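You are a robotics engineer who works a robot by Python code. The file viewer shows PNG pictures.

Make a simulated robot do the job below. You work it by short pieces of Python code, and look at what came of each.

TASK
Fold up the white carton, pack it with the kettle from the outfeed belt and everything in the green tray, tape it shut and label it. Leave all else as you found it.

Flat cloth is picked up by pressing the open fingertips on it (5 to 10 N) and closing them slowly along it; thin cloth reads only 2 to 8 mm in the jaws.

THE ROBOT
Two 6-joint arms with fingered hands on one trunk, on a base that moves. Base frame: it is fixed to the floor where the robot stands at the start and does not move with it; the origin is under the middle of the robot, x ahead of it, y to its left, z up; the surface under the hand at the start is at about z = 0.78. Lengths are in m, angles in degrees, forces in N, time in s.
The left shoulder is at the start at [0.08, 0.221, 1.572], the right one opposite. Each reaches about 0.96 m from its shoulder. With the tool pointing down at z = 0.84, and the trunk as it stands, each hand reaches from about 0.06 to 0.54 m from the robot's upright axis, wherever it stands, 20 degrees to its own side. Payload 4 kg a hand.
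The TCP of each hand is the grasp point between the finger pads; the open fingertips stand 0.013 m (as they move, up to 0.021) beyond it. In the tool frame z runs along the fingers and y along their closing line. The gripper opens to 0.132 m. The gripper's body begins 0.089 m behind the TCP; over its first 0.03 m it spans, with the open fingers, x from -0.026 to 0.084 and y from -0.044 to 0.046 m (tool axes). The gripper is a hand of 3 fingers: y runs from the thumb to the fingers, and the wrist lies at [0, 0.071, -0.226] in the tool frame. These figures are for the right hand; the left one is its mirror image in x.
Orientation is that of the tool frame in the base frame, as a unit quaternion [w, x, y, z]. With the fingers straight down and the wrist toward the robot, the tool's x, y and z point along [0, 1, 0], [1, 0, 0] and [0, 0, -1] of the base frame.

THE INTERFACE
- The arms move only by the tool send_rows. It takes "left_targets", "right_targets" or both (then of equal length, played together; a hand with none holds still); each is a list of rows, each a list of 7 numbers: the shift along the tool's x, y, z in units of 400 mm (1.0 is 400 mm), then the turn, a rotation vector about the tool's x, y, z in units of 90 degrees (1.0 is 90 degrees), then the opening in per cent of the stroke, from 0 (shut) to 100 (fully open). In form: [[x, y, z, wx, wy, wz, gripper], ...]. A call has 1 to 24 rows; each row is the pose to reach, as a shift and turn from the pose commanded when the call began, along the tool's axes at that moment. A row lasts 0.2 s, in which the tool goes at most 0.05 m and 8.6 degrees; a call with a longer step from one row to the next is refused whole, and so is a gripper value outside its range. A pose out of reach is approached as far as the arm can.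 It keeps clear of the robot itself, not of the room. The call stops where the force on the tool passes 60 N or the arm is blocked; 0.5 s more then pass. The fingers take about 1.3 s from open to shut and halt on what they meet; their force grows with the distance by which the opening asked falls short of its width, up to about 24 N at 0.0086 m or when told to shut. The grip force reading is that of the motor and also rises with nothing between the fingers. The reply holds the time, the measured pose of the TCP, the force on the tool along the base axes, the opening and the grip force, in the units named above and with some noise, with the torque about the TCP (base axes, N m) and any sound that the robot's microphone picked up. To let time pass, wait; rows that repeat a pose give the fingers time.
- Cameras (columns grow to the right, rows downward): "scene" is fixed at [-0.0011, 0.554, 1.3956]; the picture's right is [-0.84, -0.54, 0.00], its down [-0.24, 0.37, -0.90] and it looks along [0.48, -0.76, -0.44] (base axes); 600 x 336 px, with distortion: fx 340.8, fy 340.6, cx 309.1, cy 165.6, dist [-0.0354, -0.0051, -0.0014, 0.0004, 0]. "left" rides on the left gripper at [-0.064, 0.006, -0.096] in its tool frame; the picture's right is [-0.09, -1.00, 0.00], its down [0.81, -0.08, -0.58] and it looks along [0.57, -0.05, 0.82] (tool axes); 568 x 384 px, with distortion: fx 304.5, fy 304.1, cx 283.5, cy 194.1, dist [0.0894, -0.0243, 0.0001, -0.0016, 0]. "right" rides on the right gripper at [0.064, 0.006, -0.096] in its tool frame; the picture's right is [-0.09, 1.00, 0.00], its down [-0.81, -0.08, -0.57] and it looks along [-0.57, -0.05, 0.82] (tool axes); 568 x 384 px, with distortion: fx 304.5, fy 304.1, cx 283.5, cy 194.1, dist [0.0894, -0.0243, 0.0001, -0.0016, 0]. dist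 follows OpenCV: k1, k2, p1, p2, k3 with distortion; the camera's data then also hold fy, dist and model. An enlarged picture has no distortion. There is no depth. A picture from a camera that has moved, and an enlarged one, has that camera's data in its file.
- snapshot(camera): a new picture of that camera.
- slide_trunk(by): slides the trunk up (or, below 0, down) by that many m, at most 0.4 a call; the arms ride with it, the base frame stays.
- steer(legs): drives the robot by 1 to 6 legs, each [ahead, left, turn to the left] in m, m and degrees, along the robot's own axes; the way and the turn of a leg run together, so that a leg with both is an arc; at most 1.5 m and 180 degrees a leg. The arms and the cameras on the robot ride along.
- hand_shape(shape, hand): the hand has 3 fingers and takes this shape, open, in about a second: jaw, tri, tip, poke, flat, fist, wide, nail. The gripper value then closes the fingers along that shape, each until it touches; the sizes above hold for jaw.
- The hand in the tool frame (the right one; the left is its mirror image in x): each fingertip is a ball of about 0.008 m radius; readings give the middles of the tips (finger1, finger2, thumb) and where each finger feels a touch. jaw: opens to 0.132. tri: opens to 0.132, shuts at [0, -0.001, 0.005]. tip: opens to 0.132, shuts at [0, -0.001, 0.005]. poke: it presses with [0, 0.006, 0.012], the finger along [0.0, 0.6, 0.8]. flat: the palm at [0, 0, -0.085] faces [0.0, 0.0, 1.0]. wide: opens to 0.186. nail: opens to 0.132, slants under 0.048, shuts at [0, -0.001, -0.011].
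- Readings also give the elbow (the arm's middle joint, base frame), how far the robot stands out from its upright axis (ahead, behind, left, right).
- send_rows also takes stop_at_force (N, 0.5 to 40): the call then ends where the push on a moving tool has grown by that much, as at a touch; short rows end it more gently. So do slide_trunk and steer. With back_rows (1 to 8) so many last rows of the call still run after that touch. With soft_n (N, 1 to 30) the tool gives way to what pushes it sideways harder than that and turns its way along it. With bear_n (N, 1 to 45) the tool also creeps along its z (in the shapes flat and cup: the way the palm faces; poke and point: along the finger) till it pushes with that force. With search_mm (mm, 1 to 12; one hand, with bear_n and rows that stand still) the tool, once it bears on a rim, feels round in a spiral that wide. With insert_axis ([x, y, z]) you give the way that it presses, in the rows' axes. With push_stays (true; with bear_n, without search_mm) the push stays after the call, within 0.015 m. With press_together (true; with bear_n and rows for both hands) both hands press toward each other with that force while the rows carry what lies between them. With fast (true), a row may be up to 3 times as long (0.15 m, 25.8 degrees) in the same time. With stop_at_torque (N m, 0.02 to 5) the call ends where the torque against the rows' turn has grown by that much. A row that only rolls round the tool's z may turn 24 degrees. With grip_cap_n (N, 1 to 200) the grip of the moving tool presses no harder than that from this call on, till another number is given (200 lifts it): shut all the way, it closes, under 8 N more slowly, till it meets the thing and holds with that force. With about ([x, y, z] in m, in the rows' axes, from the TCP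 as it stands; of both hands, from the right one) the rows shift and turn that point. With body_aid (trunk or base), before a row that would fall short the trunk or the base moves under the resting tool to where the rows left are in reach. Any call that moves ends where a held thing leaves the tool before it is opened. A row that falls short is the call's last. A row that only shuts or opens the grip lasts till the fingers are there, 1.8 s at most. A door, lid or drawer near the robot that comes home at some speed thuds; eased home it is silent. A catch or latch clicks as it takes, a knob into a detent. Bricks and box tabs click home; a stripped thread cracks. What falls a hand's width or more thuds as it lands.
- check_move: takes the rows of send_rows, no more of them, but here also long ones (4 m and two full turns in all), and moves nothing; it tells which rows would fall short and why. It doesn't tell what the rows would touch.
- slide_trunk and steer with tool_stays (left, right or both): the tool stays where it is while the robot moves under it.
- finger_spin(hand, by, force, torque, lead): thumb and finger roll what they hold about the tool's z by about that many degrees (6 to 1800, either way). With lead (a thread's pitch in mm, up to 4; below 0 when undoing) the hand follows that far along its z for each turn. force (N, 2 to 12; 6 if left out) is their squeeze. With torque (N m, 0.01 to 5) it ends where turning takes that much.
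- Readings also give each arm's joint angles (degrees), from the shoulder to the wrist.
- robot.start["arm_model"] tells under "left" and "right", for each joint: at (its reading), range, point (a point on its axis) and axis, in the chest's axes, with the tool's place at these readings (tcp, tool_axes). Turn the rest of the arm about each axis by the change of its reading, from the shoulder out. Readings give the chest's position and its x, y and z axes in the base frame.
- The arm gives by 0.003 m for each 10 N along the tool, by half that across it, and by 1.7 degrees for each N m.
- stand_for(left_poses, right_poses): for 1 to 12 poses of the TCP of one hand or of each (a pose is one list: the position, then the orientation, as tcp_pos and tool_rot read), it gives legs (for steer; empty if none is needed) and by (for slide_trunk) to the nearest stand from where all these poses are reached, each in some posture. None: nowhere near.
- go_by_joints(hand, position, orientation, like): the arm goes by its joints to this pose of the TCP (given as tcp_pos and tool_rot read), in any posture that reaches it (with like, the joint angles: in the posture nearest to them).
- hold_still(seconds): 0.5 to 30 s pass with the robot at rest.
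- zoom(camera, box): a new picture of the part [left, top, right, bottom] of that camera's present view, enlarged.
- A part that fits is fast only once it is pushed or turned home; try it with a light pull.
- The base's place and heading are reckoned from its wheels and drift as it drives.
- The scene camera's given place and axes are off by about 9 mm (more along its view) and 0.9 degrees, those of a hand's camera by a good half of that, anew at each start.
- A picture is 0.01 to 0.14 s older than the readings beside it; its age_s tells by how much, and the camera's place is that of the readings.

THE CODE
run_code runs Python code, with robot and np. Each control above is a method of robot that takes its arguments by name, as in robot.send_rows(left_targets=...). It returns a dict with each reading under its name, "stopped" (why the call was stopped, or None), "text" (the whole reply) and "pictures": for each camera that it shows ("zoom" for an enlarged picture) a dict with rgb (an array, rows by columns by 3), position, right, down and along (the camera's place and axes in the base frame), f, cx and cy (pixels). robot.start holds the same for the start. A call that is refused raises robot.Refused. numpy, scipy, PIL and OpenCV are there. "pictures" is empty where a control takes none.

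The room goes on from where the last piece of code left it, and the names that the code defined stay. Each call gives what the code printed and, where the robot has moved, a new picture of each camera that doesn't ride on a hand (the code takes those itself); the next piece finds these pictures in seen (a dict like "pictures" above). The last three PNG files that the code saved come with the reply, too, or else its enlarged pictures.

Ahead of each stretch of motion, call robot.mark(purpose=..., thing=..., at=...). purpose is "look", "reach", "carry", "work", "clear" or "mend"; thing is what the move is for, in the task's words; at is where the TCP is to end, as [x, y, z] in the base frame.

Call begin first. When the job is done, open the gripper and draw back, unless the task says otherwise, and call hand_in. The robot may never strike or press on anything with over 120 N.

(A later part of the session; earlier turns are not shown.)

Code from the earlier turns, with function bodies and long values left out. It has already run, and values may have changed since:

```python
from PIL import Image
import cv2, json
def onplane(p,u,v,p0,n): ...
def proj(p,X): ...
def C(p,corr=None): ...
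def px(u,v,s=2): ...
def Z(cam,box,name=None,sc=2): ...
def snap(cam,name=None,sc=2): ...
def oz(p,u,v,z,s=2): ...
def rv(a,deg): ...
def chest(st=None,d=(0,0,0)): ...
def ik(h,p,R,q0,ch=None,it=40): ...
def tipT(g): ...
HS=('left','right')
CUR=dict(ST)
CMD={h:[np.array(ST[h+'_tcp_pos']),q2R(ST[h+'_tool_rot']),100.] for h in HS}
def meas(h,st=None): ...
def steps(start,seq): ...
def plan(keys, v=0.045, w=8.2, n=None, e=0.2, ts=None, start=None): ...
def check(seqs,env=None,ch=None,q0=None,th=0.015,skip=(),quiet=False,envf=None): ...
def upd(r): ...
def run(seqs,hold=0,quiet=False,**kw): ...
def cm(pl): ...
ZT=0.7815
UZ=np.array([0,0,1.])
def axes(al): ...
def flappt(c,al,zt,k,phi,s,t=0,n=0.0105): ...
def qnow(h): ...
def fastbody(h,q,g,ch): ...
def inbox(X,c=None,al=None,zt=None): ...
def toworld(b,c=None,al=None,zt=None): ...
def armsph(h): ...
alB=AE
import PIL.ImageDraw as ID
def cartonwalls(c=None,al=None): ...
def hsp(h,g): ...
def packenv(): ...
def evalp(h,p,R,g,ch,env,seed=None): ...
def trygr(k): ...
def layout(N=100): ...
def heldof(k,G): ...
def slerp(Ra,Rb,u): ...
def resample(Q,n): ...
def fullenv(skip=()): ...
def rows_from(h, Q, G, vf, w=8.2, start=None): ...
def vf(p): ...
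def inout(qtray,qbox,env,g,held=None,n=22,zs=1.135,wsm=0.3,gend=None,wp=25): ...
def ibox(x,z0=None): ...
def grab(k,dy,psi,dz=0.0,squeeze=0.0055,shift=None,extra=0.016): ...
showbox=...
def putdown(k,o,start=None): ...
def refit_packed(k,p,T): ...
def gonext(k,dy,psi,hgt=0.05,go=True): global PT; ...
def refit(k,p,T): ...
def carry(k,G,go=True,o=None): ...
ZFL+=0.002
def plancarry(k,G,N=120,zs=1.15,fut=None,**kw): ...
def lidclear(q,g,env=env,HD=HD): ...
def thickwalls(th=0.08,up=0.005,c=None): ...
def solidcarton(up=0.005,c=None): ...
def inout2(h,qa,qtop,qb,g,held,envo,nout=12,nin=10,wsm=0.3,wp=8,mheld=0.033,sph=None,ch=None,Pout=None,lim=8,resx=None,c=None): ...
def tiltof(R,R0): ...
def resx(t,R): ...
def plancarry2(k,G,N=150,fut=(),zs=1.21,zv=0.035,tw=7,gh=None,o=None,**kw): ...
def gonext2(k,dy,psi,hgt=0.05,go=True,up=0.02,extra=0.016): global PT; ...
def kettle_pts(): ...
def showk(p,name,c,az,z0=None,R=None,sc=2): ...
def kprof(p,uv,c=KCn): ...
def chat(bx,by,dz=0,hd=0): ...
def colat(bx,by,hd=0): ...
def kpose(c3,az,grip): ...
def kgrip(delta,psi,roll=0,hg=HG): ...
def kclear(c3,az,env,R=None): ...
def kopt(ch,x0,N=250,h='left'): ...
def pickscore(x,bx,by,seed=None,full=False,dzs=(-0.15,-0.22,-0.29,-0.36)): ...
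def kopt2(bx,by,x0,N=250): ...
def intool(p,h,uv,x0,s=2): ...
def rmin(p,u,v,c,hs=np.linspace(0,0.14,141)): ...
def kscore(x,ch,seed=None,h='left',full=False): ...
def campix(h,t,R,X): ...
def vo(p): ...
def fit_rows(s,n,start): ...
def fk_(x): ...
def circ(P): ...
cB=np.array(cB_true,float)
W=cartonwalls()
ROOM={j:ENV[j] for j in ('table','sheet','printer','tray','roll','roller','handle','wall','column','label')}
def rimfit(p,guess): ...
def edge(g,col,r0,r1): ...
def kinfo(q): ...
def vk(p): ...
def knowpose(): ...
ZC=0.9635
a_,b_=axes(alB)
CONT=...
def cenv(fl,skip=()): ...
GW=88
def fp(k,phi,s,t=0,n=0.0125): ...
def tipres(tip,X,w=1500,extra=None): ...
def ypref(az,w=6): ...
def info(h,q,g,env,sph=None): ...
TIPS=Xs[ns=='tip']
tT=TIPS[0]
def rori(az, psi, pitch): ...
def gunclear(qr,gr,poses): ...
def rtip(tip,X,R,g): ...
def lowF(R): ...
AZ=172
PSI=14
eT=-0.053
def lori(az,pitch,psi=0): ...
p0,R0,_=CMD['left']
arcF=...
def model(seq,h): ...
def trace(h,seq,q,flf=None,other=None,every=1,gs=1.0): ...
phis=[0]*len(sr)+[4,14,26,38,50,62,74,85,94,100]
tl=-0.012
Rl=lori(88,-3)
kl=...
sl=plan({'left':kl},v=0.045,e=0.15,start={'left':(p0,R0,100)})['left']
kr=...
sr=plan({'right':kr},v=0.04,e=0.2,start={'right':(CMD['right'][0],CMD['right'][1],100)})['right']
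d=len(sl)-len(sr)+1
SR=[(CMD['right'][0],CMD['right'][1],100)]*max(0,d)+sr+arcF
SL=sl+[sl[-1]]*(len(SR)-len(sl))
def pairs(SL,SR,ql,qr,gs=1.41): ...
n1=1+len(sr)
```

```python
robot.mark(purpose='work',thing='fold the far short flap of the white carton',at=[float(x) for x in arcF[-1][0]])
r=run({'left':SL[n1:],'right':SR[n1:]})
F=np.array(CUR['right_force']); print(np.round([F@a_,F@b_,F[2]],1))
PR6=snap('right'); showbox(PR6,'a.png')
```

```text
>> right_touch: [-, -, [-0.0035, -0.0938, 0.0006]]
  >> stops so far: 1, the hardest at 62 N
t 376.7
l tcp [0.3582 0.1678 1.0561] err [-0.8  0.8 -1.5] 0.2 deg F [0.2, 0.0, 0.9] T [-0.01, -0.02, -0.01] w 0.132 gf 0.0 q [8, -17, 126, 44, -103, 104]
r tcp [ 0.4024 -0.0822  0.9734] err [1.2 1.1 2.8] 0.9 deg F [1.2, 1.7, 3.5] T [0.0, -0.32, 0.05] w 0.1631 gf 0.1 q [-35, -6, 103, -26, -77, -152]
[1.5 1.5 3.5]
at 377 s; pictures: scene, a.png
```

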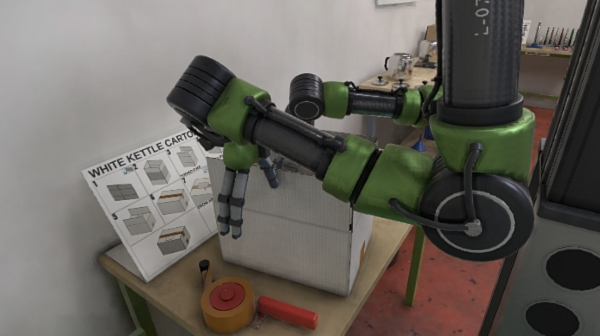

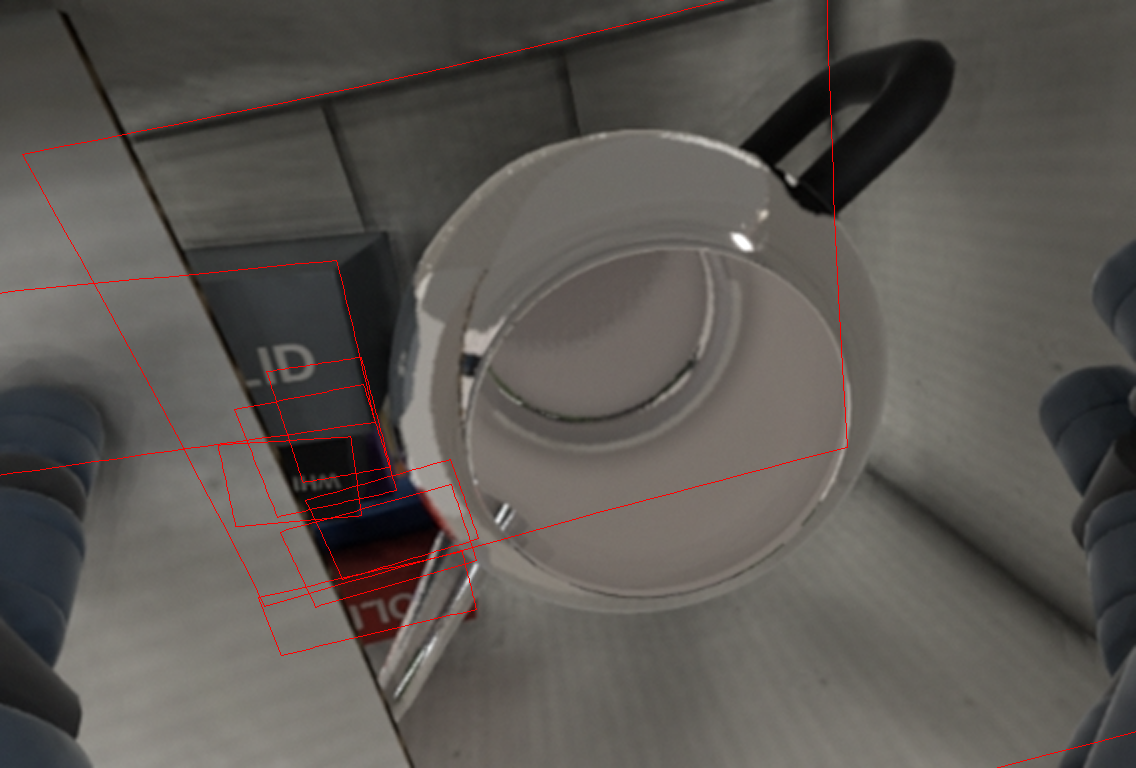

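```python
def rf(X,R): return rtip(lowF(R),X,R,GW)
eF=-0.030
kr=[(toworld([-0.012,-0.042,0.055],zt=ZC),rori(AZ,PSI,10),GW),rf(toworld([-0.130,eF,0.130],zt=ZC),rori(170,10,12)),rf(fp(1,0,0.140,eF,0.020),rori(170,10,10)),rf(fp(1,0,0.110,eF,0.024),rori(170,11,4))]
sr=plan({'right':kr},v=0.035,e=0.2)['right']
arcN=[rf(fp(1,ph,s_,eF,n_),rori(AZ,PSI,pt)) for ph,s_,n_,pt in ((4,0.093,0.018,1),(14,0.087,0.0135,-2),(26,0.084,0.0125,-5),(38,0.083,0.0125,-8),(50,0.082,0.0125,-9),(61,0.082,0.0125,-8),(71,0.082,0.0125,-6),(80,0.082,0.0125,-3.5),(87,0.082,0.0125,-1.5),(92,0.082,0.0125,-0.5))]
phis=[0]*len(sr)+[4,14,26,38,50,61,71,80,87,92]; far=[90,80]+[62]*(len(sr)+4)+[70,78,86,91]
qr=trace('right',sr+arcN,qnow('right'),lambda i:(far[i],phis[i],0,0),other=armsph('left'),gs=1.41)
print(steps(tuple(CMD['right']),sr+arcN), inbox(arcN[-1][0]+TIPS@arcN[-1][1].T,zt=ZC))
```

```text
0 [-0.011 -0.042  0.022] q [-34, -5, 104, -26, -79, -154] az -188 ypitch 10 psi 14 | f0 thumb 0.016 | tip f0 0.002 | arm 0.098 
1 [-0.012 -0.042  0.051] q [-34, -5, 109, -25, -83, -156] az -188 ypitch 10 psi 14 | f0 thumb 0.028 | tip f0 0.016 | arm 0.107 
2 [-0.019 -0.046  0.078] q [-33, -5, 114, -23, -88, -158] az -189 ypitch 11 psi 12 | f0 thumb 0.018 | tip f0 0.006 | arm 0.126 
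3 [-0.039 -0.056  0.103] q [-31, -7, 121, -21, -92, -159] az -190 ypitch 12 psi 10 | f3 thumb 0.037 | tip f0 0.030 | arm 0.154 
4 [-0.065 -0.059  0.114] q [-32, -11, 126, -22, -94, -158] az -190 ypitch 11 psi 10 | f1 fing 0.033 | tip f1 0.017 | arm 0.171 
5 [-0.097 -0.058  0.121] q [-36, -16, 131, -23, -94, -155] az -190 ypitch 10 psi 10 | f1 fing 0.029 | tip f1 0.021 | arm 0.180 
6 [-0.102 -0.058  0.112] q [-39, -19, 132, -27, -90, -151] az 170 ypitch 6 psi 11 | f1 fing 0.017 | tip f1 0.016 | arm 0.179 
7 [-0.103 -0.058  0.101] q [-40, -21, 131, -29, -87, -148] az 170 ypitch 4 psi 11 | f1 fing 0.006 | tip f1 0.014 | arm 0.176 
8 [-0.089 -0.055  0.09 ] q [-43, -20, 127, -34, -84, -148] az -188 ypitch 1 psi 14 | f1 fing -0.002 | tip f1 0.008 | arm 0.161 
9 [-0.069 -0.055  0.088] q [-42, -19, 126, -35, -81, -147] az -188 ypitch -2 psi 14 | f1 fing -0.004 | tip f1 0.004 | arm 0.157 
10 [-0.052 -0.055  0.086] q [-42, -18, 124, -37, -77, -146] az -188 ypitch -5 psi 14 | f1 fing 0.001 | tip f1 0.003 | arm 0.152 
11 [-0.037 -0.055  0.083] q [-42, -17, 122, -40, -74, -144] az -188 ypitch -8 psi 14 | f1 fing 0.006 | tip f1 0.003 | arm 0.147 
12 [-0.023 -0.055  0.074] q [-41, -16, 119, -40, -72, -143] az -188 ypitch -9 psi 14 | f1 fing 0.010 | tip f1 0.003 | arm 0.140 
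13 [-0.012 -0.055  0.061] q [-39, -15, 116, -39, -70, -144] az -188 ypitch -8 psi 14 | f1 fing 0.012 | tip f1 0.003 | arm 0.132 
14 [-0.004 -0.055  0.045] q [-38, -13, 112, -37, -69, -145] az -188 ypitch -6 psi 14 | f1 fing 0.014 | tip f1 0.003 | arm 0.122 
15 [ 0.001 -0.055  0.03 ] q [-36, -11, 109, -35, -69, -146] az -188 ypitch -4 psi 14 | f1 fing 0.016 | tip f1 0.003 | arm 0.111 
16 [ 0.004 -0.055  0.017] q [-35, -10, 106, -34, -68, -147] az -188 ypitch -1 psi 14 | f3 cam 0.010 | tip f1 0.003 | arm 0.103 
17 [ 0.005 -0.055  0.008] q [-35, -9, 104, -33, -68, -147] az -188 ypitch -0 psi 14 | f3 cam 0.003 | tip f1 0.003 | arm 0.099 
(np.float64(0.032821063546036595), np.float64(4.745483127043632)) [[ 0.0952 -0.0664  0.0151]
 [-0.0854 -0.0531  0.0154]
 [-0.0821 -0.03    0.0096]]
at 377 s; pictures: none, as the robot has not moved
```

```python
eF=-0.018
kr=[(toworld([-0.012,-0.042,0.055],zt=ZC),rori(AZ,PSI,10),GW),rf(toworld([-0.128,eF,0.132],zt=ZC),rori(171,12,11)),rf(fp(1,0,0.142,eF,0.020),rori(171,12,9)),rf(fp(1,0,0.110,eF,0.024),rori(AZ,13,4))]
sr=plan({'right':kr},v=0.035,e=0.2)['right']
arcN=[rf(fp(1,ph,s_,eF,n_),rori(AZ,PSI,pt)) for ph,s_,n_,pt in ((4,0.093,0.018,1),(14,0.087,0.0135,-2),(26,0.084,0.0125,-5),(38,0.083,0.0125,-8),(50,0.082,0.0125,-9),(61,0.082,0.0125,-8),(71,0.082,0.0125,-5.5),(80,0.082,0.0125,-2.5),(87,0.082,0.0125,0),(92,0.082,0.0125,1.2))]
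print(inbox(arcN[-1][0]+TIPS@arcN[-1][1].T,zt=ZC)); check({'right':model(sr+arcN,'right')},env=cenv((0,0,0,0),['f0','f1']),th=0.02)
if cm({'right':sr+arcN}):
    robot.mark(purpose='reach',thing='near short flap of the white carton',at=[float(x) for x in sr[-1][0]])
    r=run({'right':sr},quiet=True); PR7=snap('right'); showbox(PR7,'a.png'); PS=Z('scene',[180,100,400,250],'b.png')
```

```text
[[ 0.0953 -0.0544  0.0097]
 [-0.0852 -0.0411  0.0154]
 [-0.0821 -0.018   0.0096]]
right 18 rows; margin (np.float64(13.8), 'J7', 3) ikerr 0.0001 dq 6 end [-36, -7, 103, -32, -70, -147] {'f3': (0.012, 'cam', 17)}
at 379 s; pictures: scene, a.png, b.png
```

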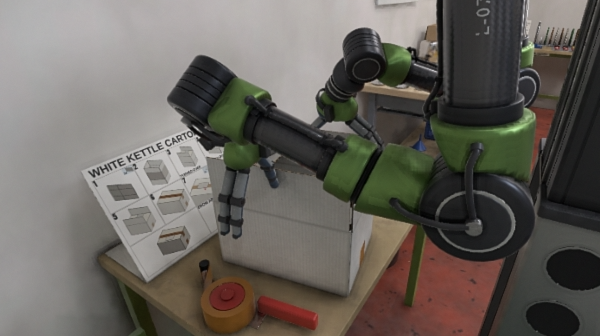

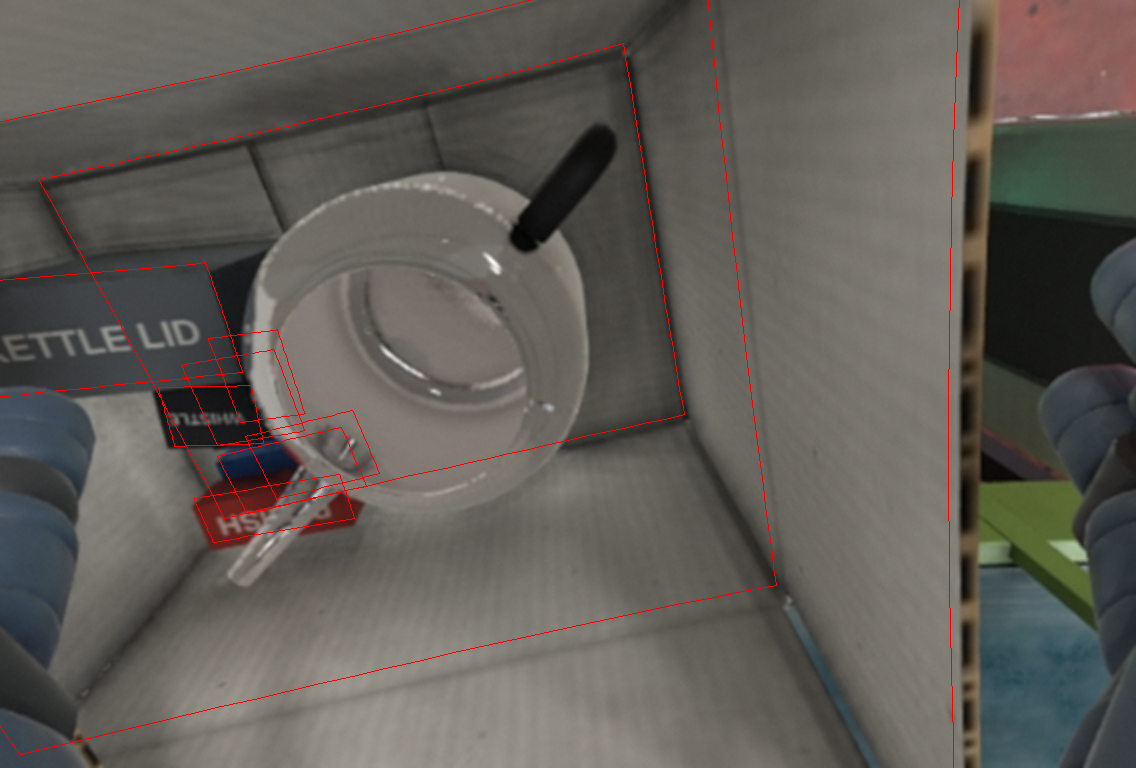

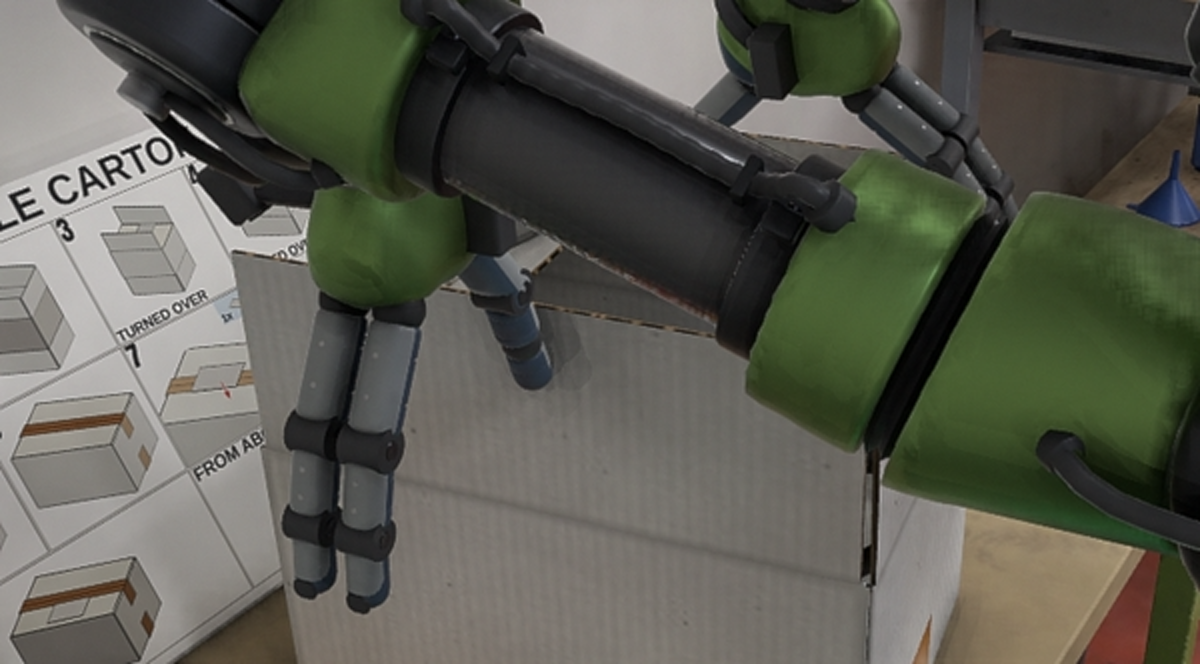

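```python
X=onplane(C(PR7),*px(78,737,2),toworld([0,0.111,0],zt=ZC),b_); bb=inbox(X,zt=ZC)[0]; print(bb,np.degrees(np.arctan2(0.1645-bb[0],bb[2])),np.hypot(0.1645-bb[0],bb[2]))
for ph in (45,50,55,60,65,70):
    E=np.array([fp(0,ph,0.113,e_,0) for e_ in (0.111,0.0,-0.111)]); print(ph,(proj(C(PS),E)*2).round().tolist(),(proj(C(PR7),E[:1])*2).round().tolist())
for s in arcN: print(inbox(s[0]+s[1]@tT,zt=ZC)[0].round(3),end=' ')
```

```text
[ 0.138   0.111  -0.0002] 90.40557607862941 0.026451106654225568
45 [[385.0, 335.0], [492.0, 244.0], [578.0, 171.0]] [[61.0, 941.0]]
50 [[399.0, 350.0], [504.0, 257.0], [588.0, 183.0]] [[100.0, 907.0]]
55 [[411.0, 366.0], [514.0, 272.0], [597.0, 196.0]] [[135.0, 874.0]]
60 [[422.0, 383.0], [524.0, 286.0], [606.0, 210.0]] [[166.0, 842.0]]
65 [[431.0, 399.0], [532.0, 302.0], [613.0, 223.0]] [[194.0, 812.0]]
70 [[440.0, 416.0], [539.0, 317.0], [619.0, 238.0]] [[218.0, 783.0]]
[ 0.001 -0.054  0.095] [ 0.021 -0.054  0.098] [ 0.037 -0.054  0.101] [ 0.052 -0.054  0.102] [ 0.065 -0.054  0.094] [ 0.076 -0.054  0.08 ] [ 0.085 -0.054  0.06 ] [ 0.091 -0.054  0.038] [ 0.094 -0.054  0.021] [ 0.095 -0.054  0.01 ]
at 379 s; pictures: none, as the robot has not moved
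```

```python
arcN=[rf(fp(1,ph,s_,eF,n_),rori(AZ,PSI,pt)) for ph,s_,n_,pt in ((4,0.093,0.018,1),(14,0.087,0.0135,-2),(26,0.084,0.0125,-5),(38,0.083,0.0125,-8),(50,0.082,0.0125,-10),(61,0.083,0.0125,-10),(71,0.084,0.0125,-9.5),(80,0.084,0.0125,-8),(87,0.084,0.0125,-4.5),(91,0.084,0.0125,-1),(92,0.084,0.0125,1.2))]
robot.mark(purpose='work',thing='fold the near short flap and hold both short flaps down',at=[float(x) for x in arcN[-1][0]])
r=run({'right':arcN})
F=np.array(CUR['right_force']); print(np.round([F@a_,F@b_,F[2]],1)); pm,Rm=meas('right'); print(inbox(pm+np.array(CUR['right_fingertips'])@Rm.T,zt=ZC))
PR8=snap('right'); showbox(PR8,'a.png'); PL12=snap('left'); showbox(PL12,'b.png')
```

```text
>> right_touch: [-, [-0.0128, 0.0857, 0.0027], [-0.0012, -0.0897, 0.0015]]
  >> stops so far: 1, the hardest at 62 N
t 382.2
r tcp [ 0.4199 -0.0802  0.9713] err [0.5 1.3 2.6] 0.1 deg F [-3.0, -0.6, 5.4] T [0.05, -0.02, -0.01] w 0.1606 gf 0.0 q [-37, -8, 104, -33, -70, -147]
[-3.1 -0.1  5.4]
[[-0.0827 -0.04    0.0169]
 [-0.0764 -0.018   0.0097]
 [ 0.0984 -0.0536  0.0116]]
at 382 s; pictures: scene, a.png, b.png
```

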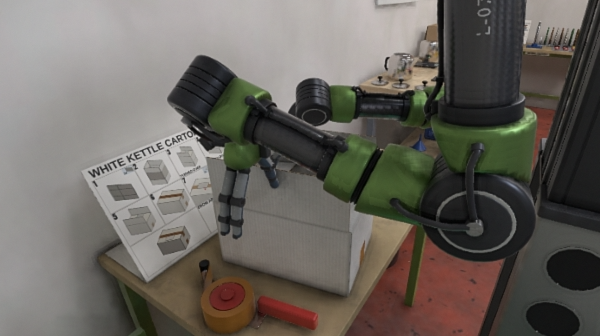

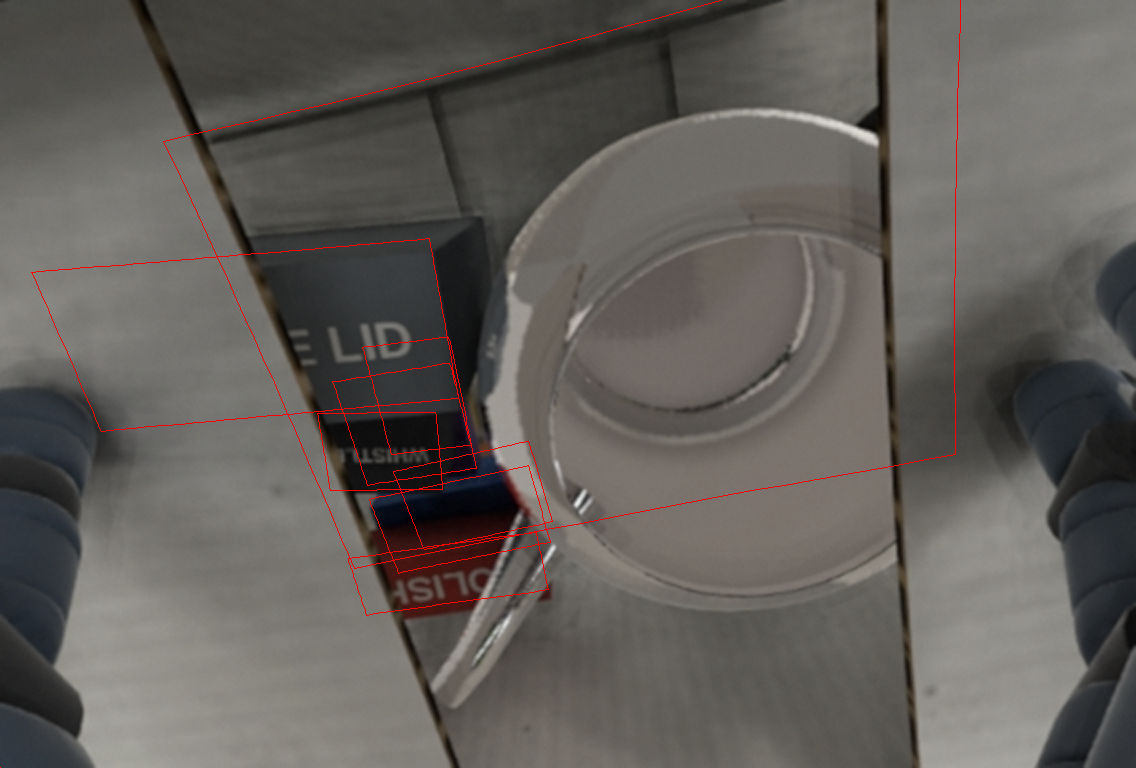

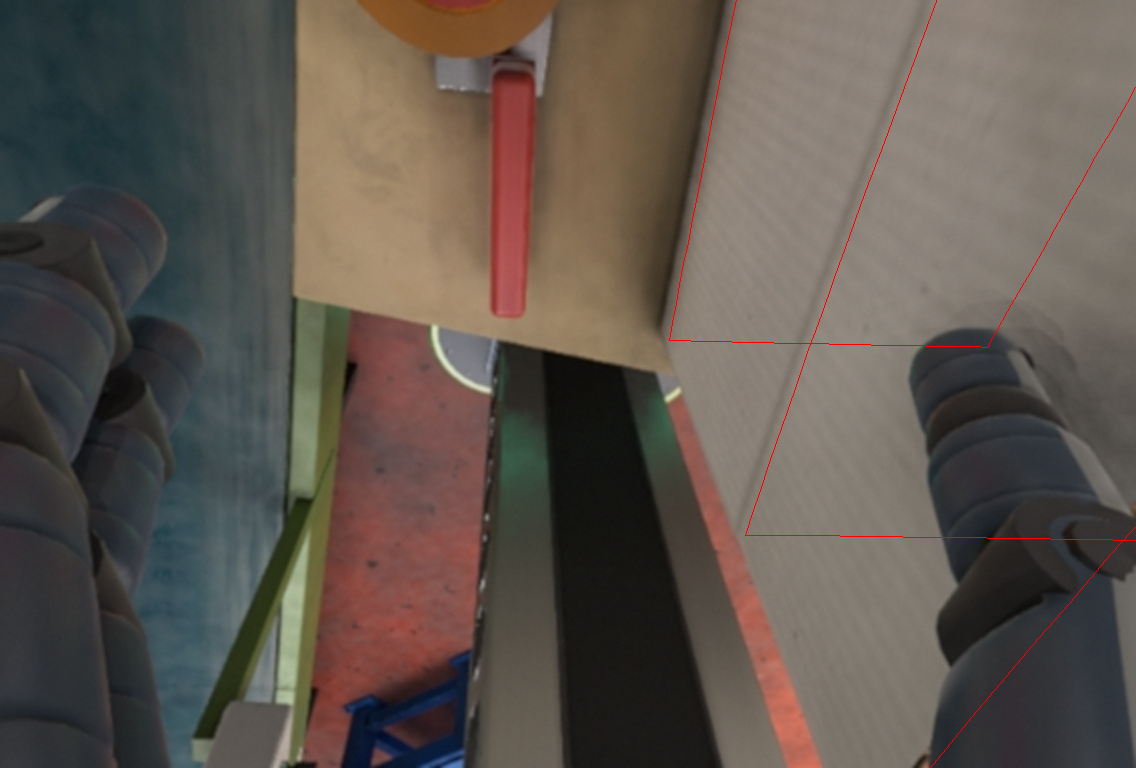

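```python
for ph in (85,90,95):
    print(ph,[(proj(C(PR8),np.array([fp(k_,ph,0.113,e_,0) for e_ in (-0.08,0.06)]))*2).round().tolist() for k_ in (0,1)])
tL=tipT(100)
def lt(ph,s_,n_,pt=-3,az=88): return rtip(tL,fp(2,ph,s_,tl,n_),lori(az,pt),100)
arcL1=[lt(*x) for x in ((2,0.09,0.018),(9,0.088,0.0135),(19,0.086,0.0125),(29,0.085,0.0125),(39,0.085,0.0125),(47,0.085,0.0125))]
phL=[2,9,19,29,39,47]
ql=trace('left',arcL1,qnow('left'),lambda i:(91,91,phL[i],0),other=fastbody('right',qnow('right'),124,chest(CUR))[2:4])
print(info('right',qnow('right'),124,cenv((91,91,47,0))))
# right hand: up, over the right flap's rim and behind it; left goes on to 90
GS=47; gS=GS*1.41; tTs=tipT(gS); tR=0.132
def rt(X,az,psi,pt,g=GS): return rtip(hsp('right',g*1.41)[0][hsp('right',g*1.41)[2]=='tip'][0],X,rori(az,psi,pt),g)
pm0=CMD['right'][0]
kr=[(pm0+UZ*0.045,rori(AZ,13,1),86),(toworld([0.03,-0.05,0.105],zt=ZC),rori(167,8,0),74),rt(toworld([tR-0.01,-0.10,0.138],zt=ZC),158,-2,0,58),rt(fp(3,0,0.136,tR,0.02),152,-10,2,GS),rt(fp(3,0,0.100,tR,0.022),150,-16,3,GS)]
sr=plan({'right':kr},v=0.04,e=0.2)['right']; print(len(sr))
arcL2=[arcL1[-1]]*3+[lt(*x) for x in ((54,0.085,0.0125),(63,0.085,0.0125),(72,0.085,0.0125),(80,0.085,0.0125),(85,0.085,0.0125),(88,0.085,0.0125))]; phL2=[47]*3+[54,63,72,80,85,88]+[88]*9
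arcL2+=[arcL2[-1]]*(len(sr)-len(arcL2))
qr=trace('right',sr,qnow('right'),lambda i:(90,90,phL2[i],0),gs=1.41); ql2=trace('left',arcL2,ql,lambda i:(90,90,phL2[i],0),every=2)
print(pairs(arcL2,sr,ql,qnow('right')))
```

```text
85 [[[217.0, 191.0], [464.0, 794.0]], [[886.0, 21.0], [915.0, 725.0]]]
90 [[[250.0, 187.0], [473.0, 754.0]], [[853.0, 34.0], [891.0, 688.0]]]
95 [[[274.0, 185.0], [477.0, 719.0]], [[831.0, 43.0], [872.0, 655.0]]]
0 [-0.009  0.205  0.091] q [6, -16, 124, 44, -102, 105] az 88 ypitch -3 psi -0 | f2 thumb 0.013 | tip f2 0.009 | arm 0.082 
1 [-0.009  0.189  0.089] q [2, -16, 124, 43, -100, 107] az 88 ypitch -3 psi 0 | f2 thumb 0.011 | tip f2 0.004 | arm 0.071 
2 [-0.009  0.174  0.085] q [-1, -15, 123, 43, -97, 109] az 88 ypitch -3 psi 0 | f2 thumb 0.013 | tip f2 0.003 | arm 0.062 
3 [-0.009  0.16   0.08 ] q [-4, -15, 122, 42, -95, 110] az 88 ypitch -3 psi 0 | f2 thumb 0.015 | tip f2 0.003 | arm 0.051 
4 [-0.009  0.146  0.074] q [-6, -15, 121, 41, -92, 111] az 88 ypitch -3 psi -0 | f2 thumb 0.017 | tip f2 0.003 | arm 0.040 
5 [-0.009  0.136  0.067] q [-8, -14, 119, 41, -90, 112] az 88 ypitch -3 psi 0 | f2 thumb 0.018 | tip f2 0.003 | arm 0.032 
[ 0.007 -0.043  0.005] q [-36, -7, 102, -32, -70, -147] az -188 ypitch 1 psi 14 | f3 cam 0.012 | tip f0 0.001
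9
0 [ 0.007 -0.043  0.021] q [-36, -7, 105, -32, -72, -148] az -188 ypitch 1 psi 14 | f3 cam 0.020 | tip f1 0.016 
1 [ 0.007 -0.043  0.056] q [-35, -7, 111, -30, -76, -151] az -188 ypitch 1 psi 13 | f2 fing 0.034 | tip f2 0.043 
2 [ 0.021 -0.047  0.091] q [-33, -5, 115, -28, -80, -152] az 169 ypitch 0 psi 10 | f3 thumb 0.044 | tip f3 0.042 
3 [ 0.037 -0.054  0.116] q [-29, -3, 117, -25, -83, -152] az 165 ypitch -0 psi 6 | f3 thumb 0.036 | tip f3 0.032 
4 [ 0.053 -0.066  0.137] q [-25, -1, 119, -22, -84, -151] az 161 ypitch -0 psi 1 | f3 thumb 0.034 | tip f3 0.023 
5 [ 0.068 -0.083  0.142] q [-20, 0, 119, -18, -83, -150] az 157 ypitch 0 psi -3 | f3 thumb 0.031 | tip f3 0.016 
6 [ 0.083 -0.107  0.142] q [-13, 1, 117, -12, -81, -149] az 153 ypitch 1 psi -8 | f3 thumb 0.032 | tip f3 0.018 
7 [ 0.086 -0.111  0.126] q [-10, 0, 116, -8, -77, -147] az 151 ypitch 3 psi -14 | f3 fing 0.018 | tip f3 0.011 
8 [ 0.086 -0.112  0.107] q [-9, -2, 114, -6, -73, -146] az 150 ypitch 3 psi -16 | f3 fing 0.005 | tip f3 0.011 
0 [-0.009  0.136  0.067] q [-8, -14, 119, 41, -90, 112] az 88 ypitch -3 psi 0 | f2 thumb 0.018 | tip f2 0.003 
2 [-0.009  0.136  0.067] q [-8, -14, 119, 41, -90, 112] az 88 ypitch -3 psi 0 | f2 thumb 0.018 | tip f2 0.003 
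4 [-0.009  0.12   0.05 ] q [-11, -14, 116, 40, -86, 113] az 88 ypitch -3 psi -0 | f2 thumb 0.020 | tip f2 0.003 
6 [-0.009  0.108  0.027] q [-13, -13, 112, 40, -82, 112] az 88 ypitch -3 psi 0 | f2 thumb 0.019 | tip f2 0.003 
8 [-0.009  0.105  0.016] q [-14, -13, 110, 40, -80, 111] az 88 ypitch -3 psi -0 | f2 thumb 0.019 | tip f2 0.003 
[0.036, 0.054, 0.074, 0.073, 0.079, 0.097, 0.127, 0.127, 0.121]
at 382 s; pictures: none, as the robot has not moved
```

```python
robot.mark(purpose='work',thing='fold the left long flap over the short flaps',at=[float(x) for x in arcL1[-1][0]])
r=run({'left':arcL1})
def fb():
    for h in HS: F=np.array(CUR[h+'_force']); print(h,'F box',np.round([F@a_,F@b_,F[2]],1))
fb(); PR9=snap('right'); showbox(PR9,'a.png'); PL13=snap('left'); showbox(PL13,'b.png')
```

```text
>> left_touch: [-, -, [-0.0045, -0.0867, 0.009]]
  >> right_touch: [-, [-0.0123, 0.0892, 0.0022], [-0.0026, -0.0914, 0.001]]
  >> stops so far: 1, the hardest at 62 N
t 384.0
l tcp [0.3697 0.0937 1.0333] err [-2.4  1.2  2.6] 1.0 deg F [-1.5, 8.0, 7.8] T [-0.66, -0.13, -0.04] w 0.132 gf 0.0 q [-7, -16, 121, 42, -90, 112]
left F box [-0.1  8.1  7.8]
right F box [ 0.8 -2.6  3.4]
at 384 s; pictures: scene, a.png, b.png
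```

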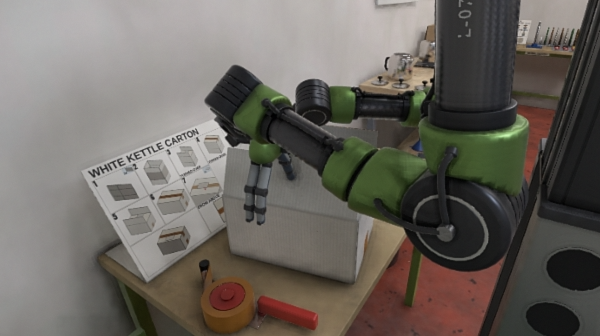

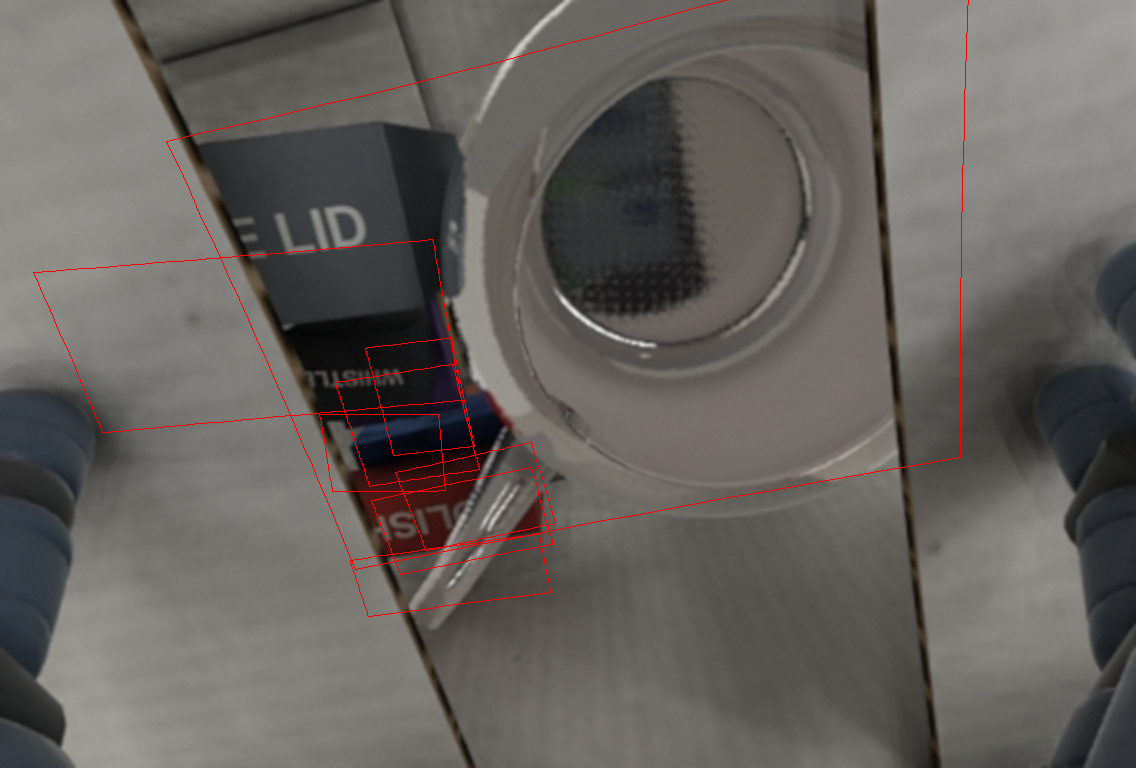

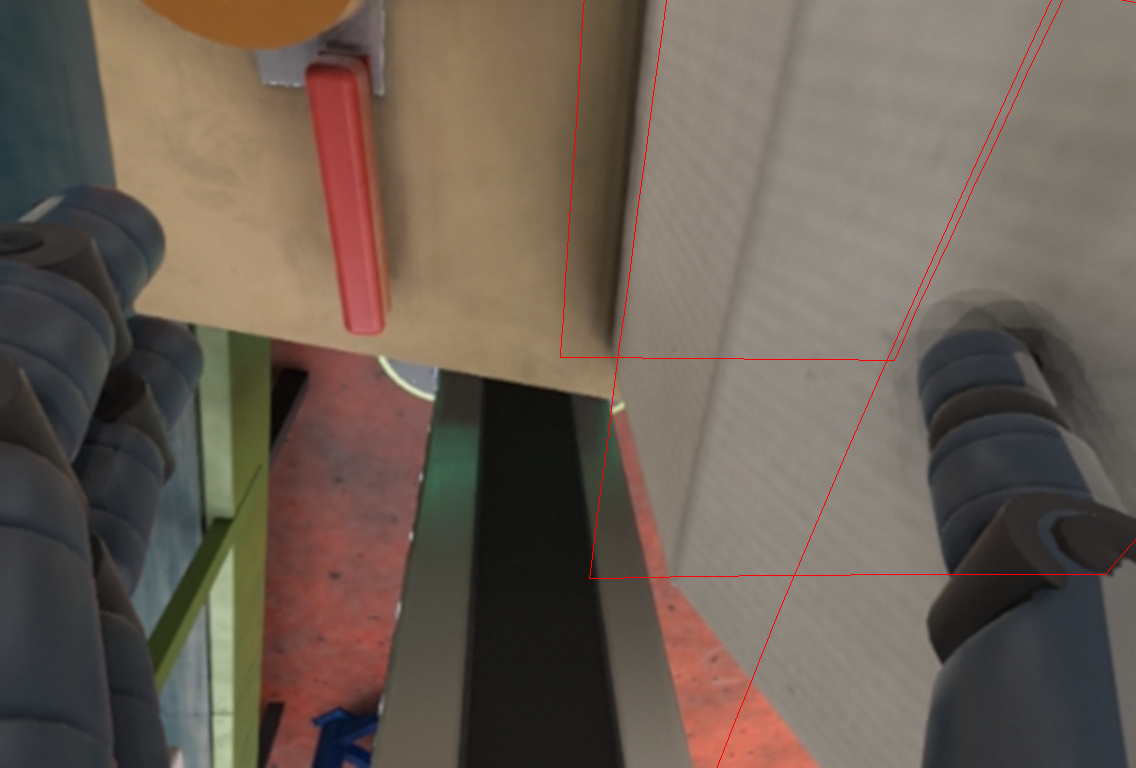

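```python
print('foot',[inbox(oz(PL13,u,v,ZT),zt=ZC)[0].round(4) for u,v in [(648,0),(615,350)]],'before',[inbox(oz(PL12,u,v,ZT),zt=ZC)[0].round(4) for u,v in [(725,0),(667,335)]])
print('crease',[inbox(oz(PL13,u,v,ZC),zt=ZC)[0].round(4) for u,v in [(805,0),(675,580)]],'before',[inbox(oz(PL12,u,v,ZC),zt=ZC)[0].round(4) for u,v in [(928,0),(738,540)]])
print('floor R',[inbox(oz(PR9,u,v,ZFL),zt=ZC)[0].round(4) for u,v in [(165,62),(385,0)]],'before',[inbox(oz(PR8,u,v,ZFL),zt=ZC)[0].round(4) for u,v in [(213,142),(780,0)]])
print('edges',[inbox(oz(PR9,u,v,ZC+0.002),zt=ZC)[0].round(4) for u,v in [(120,0),(468,768),(870,0),(935,768)]],'before',[inbox(oz(PR8,u,v,ZC+0.002),zt=ZC)[0].round(4) for u,v in [(140,0),(450,768),(882,0),(912,768)]])
pm,Rm=meas('left'); print('thumb',inbox(pm+Rm@np.array(CUR['left_fingertips'][2]),zt=ZC))
PS=Z('scene',[190,110,400,310]); 
def showc(p,name,fl=(90,90,0,0),c=None,al=None,sc=2):
    c=cB if c is None else c; al=alB if al is None else al
    im=Image.fromarray(cv2.resize(p['rgb'],None,fx=sc,fy=sc,interpolation=cv2.INTER_CUBIC)); d=ID.Draw(im); q=C(p); L=[]
    for z in (ZT,ZC):
        P=[toworld([a*0.1665,b*0.1168,0],c,al,z) for a,b in ((1,1),(1,-1),(-1,-1),(-1,1))]; L+=[(P[i],P[(i+1)%4]) for i in range(4)]
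    for k_ in range(4):
        ht=0.111 if k_<2 else 0.161; P=[flappt(c,al,ZC,k_,fl[k_],s_,t_,0) for s_,t_ in ((0,-ht),(0.113,-ht),(0.113,ht),(0,ht))]; L+=[(P[i],P[i+1]) for i in range(3)]
    for a,b in L:
        X=np.linspace(a,b,40); v=X-q['position']; ok=(v@q['along'])>0.62*np.linalg.norm(v,axis=1)
        if ok.sum()>1: d.line([tuple(x) for x in proj(q,X[ok])*sc+(sc-1)/2],fill='red')
    im.save(name)
showc(PS,'a.png',(90,90,29,0),cB-0.03*b_[:2])
```

```text
foot [array([ 0.0302,  0.0818, -0.182 ]), array([-0.1626,  0.0758, -0.182 ])] before [array([ 0.0302,  0.1159, -0.182 ]), array([-0.1638,  0.1125, -0.182 ])]
crease [array([0.0411, 0.0817, 0.    ]), array([-0.165 ,  0.0763,  0.    ])] before [array([0.0409, 0.1153, 0.    ]), array([-0.1663,  0.1155,  0.    ])]
floor R [array([ 0.1497, -0.1398, -0.173 ]), array([ 0.0568, -0.1424, -0.173 ])] before [array([ 0.1435, -0.1088, -0.173 ]), array([-0.096 , -0.1074, -0.173 ])]
edges [array([ 0.0582, -0.1085,  0.002 ]), array([0.0531, 0.0599, 0.002 ]), array([-0.0515, -0.0842,  0.002 ]), array([-0.0577,  0.0817,  0.002 ])] before [array([ 0.055, -0.108,  0.002]), array([0.0574, 0.0607, 0.002 ]), array([-0.0549, -0.0834,  0.002 ]), array([-0.0539,  0.0836,  0.002 ])]
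thumb [[-0.0141  0.0605  0.0716]]
at 384 s; pictures: a.png
```

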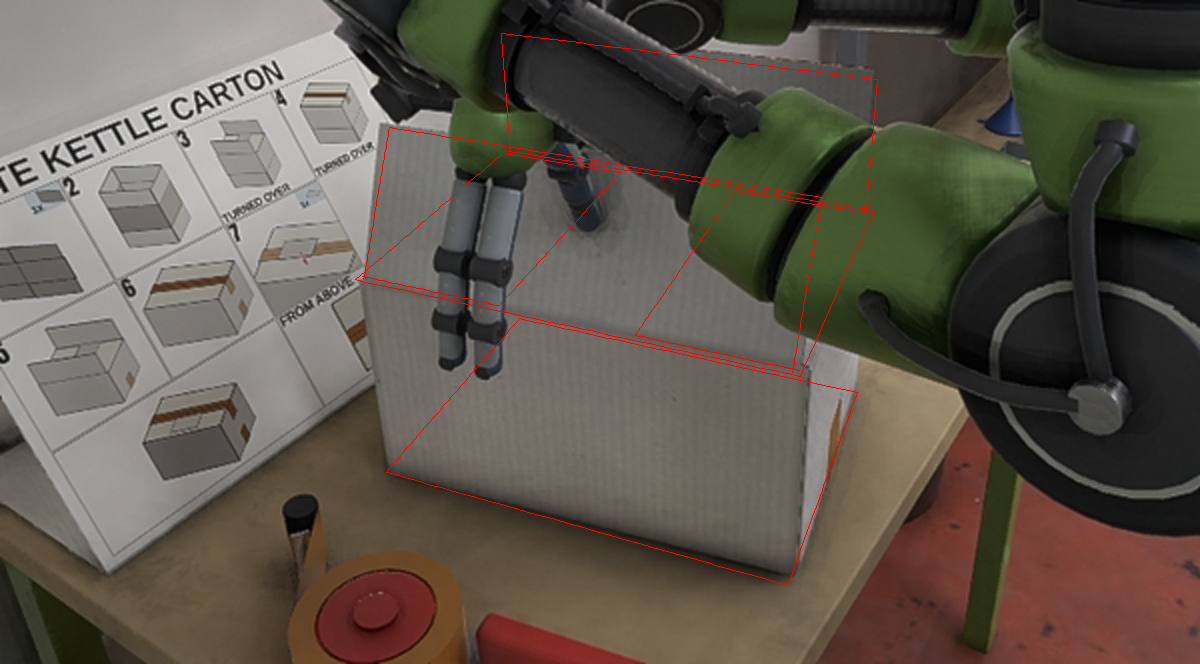

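```python
def movecarton(dt,de,dal):
    global cB,alB,a_,b_,W,CONT
    old=(cB.copy(),alB); cB=cB+a_[:2]*dt+b_[:2]*de; alB=alB+dal; a_,b_=axes(alB); W=cartonwalls(); Rz=rv(UZ,dal)
    CONT={j:(np.r_[cB,0]+Rz@(b[0]-np.r_[old[0],0]),b[1],Rz@b[2]) for j,b in CONT.items()}
movecarton(0.001,-0.0347,1.9)
pm,Rm=meas('right'); tn=inbox(pm+np.array(CUR['right_fingertips'])@Rm.T,zt=ZC); print(tn); tc=inbox(CMD['right'][0]+TIPS@CMD['right'][1].T,zt=ZC); print(tc)
pm,Rm=meas('left'); th=inbox(pm+Rm@np.array(CUR['left_fingertips'][2]),zt=ZC)[0]; v=np.array([0.11475-th[1],th[2]]); print(th,np.hypot(*v),np.degrees(np.arctan2(v[0],v[1])+np.arcsin(0.0125/np.hypot(*v))))
print(info('right',qnow('right'),124,cenv((91,91,27,0))))
AZ2=AZ-1.9; mid=toworld(tc[1:].mean(0),zt=ZC)
def hold2(psi,dz):
    R=rori(AZ2,psi,0); d=(R@(lowF(R)-tT))[2]; R=rori(AZ2,psi,-np.degrees(d/0.18)); p=toworld(tc[0],zt=ZC)-R@tT; p[2]=ZC+0.0097+dz-(R@tT)[2]; return p,R,GW
H2=[hold2(9,-0.002),hold2(3,-0.004),hold2(-2,-0.0055),hold2(-6,-0.0065)]
for s in H2: print(inbox(s[0]+TIPS@s[1].T,zt=ZC).round(4).tolist())
q=ik('right',*H2[-1][:2],qnow('right'),chest(CUR))[0]
for ph in (35,45,50): print(ph,info('right',q,124,cenv((95,95,ph,0),['f0','f1','f3'])))
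print(info('right',q,124,cenv((95,95,25,0),['f0','f1','f2'])))
```

```text
[[-0.0845 -0.0025  0.0161]
 [-0.08    0.0195  0.0086]
 [ 0.0961 -0.0218  0.0115]]
[[ 0.0956 -0.0229  0.0096]
 [-0.0844 -0.0036  0.0154]
 [-0.0805  0.0194  0.0096]]
[-0.0119  0.0956  0.0716] 0.0741545532514617 24.64862831987194
[ 0.006 -0.009  0.005] q [-36, -7, 102, -32, -70, -147] az -190 ypitch 1 psi 14 | f0 thumb 0.014 | tip f0 0.001
[[0.0956, -0.0229, 0.0077], [-0.0845, -0.0037, 0.0115], [-0.0804, 0.0197, 0.0077]]
[[0.0956, -0.0229, 0.0057], [-0.0845, -0.0037, 0.007], [-0.0804, 0.0199, 0.0057]]
[[0.0956, -0.0229, 0.0042], [-0.0845, -0.0036, 0.0042], [-0.0804, 0.02, 0.005]]
[[0.0956, -0.0229, 0.0032], [-0.0845, -0.0035, 0.0032], [-0.0803, 0.02, 0.0057]]
35 [ 0.006 -0.007 -0.002] q [-24, -13, 107, -11, -56, -153] az -190 ypitch 1 psi -6 | f2 palm 0.036 | tip kettle 0.023
45 [ 0.006 -0.007 -0.002] q [-24, -13, 107, -11, -56, -153] az -190 ypitch 1 psi -6 | f2 fing 0.017 | tip kettle 0.023
50 [ 0.006 -0.007 -0.002] q [-24, -13, 107, -11, -56, -153] az -190 ypitch 1 psi -6 | f2 fing 0.009 | tip kettle 0.023
[ 0.006 -0.007 -0.002] q [-24, -13, 107, -11, -56, -153] az -190 ypitch 1 psi -6 | f3 cam 0.009 | tip kettle 0.023
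at 384 s; pictures: none, as the robot has not moved
```

```python
H2[-1]=hold2(-5,-0.0065)
robot.mark(purpose='mend',thing='press the short flaps deeper so the long flap does not bind on them',at=[float(x) for x in H2[-1][0]])
r=run({'right':H2},hold=2); fb()
PR10=snap('right'); showc(PR10,'a.png',(95,95,25,0)); PL14=snap('left'); showc(PL14,'b.png',(95,95,25,0))
```

```text
>> left_mean force: [-1.21, 4.39, 5.52]
  >> left_touch: [-, -, [-0.0055, -0.0836, 0.0097]]
  >> right_mean force: [0.32, -2.15, 5.27]
  >> right_touch: [[0.012, 0.0902, 0.0011], -, [0.0009, -0.0911, 0.0021]]
  >> stops so far: 1, the hardest at 62 N
t 385.6
r tcp [ 0.4203 -0.0785  0.9627] err [0.9 0.8 1.5] 0.4 deg F [0.0, -2.0, 5.3] T [-0.01, 0.01, 0.0] w 0.1654 gf 0.1 q [-25, -13, 108, -13, -57, -152]
left F box [0.3 4.3 5.3]
right F box [-0.4 -2.   5.3]
at 386 s; pictures: scene, a.png, b.png
```

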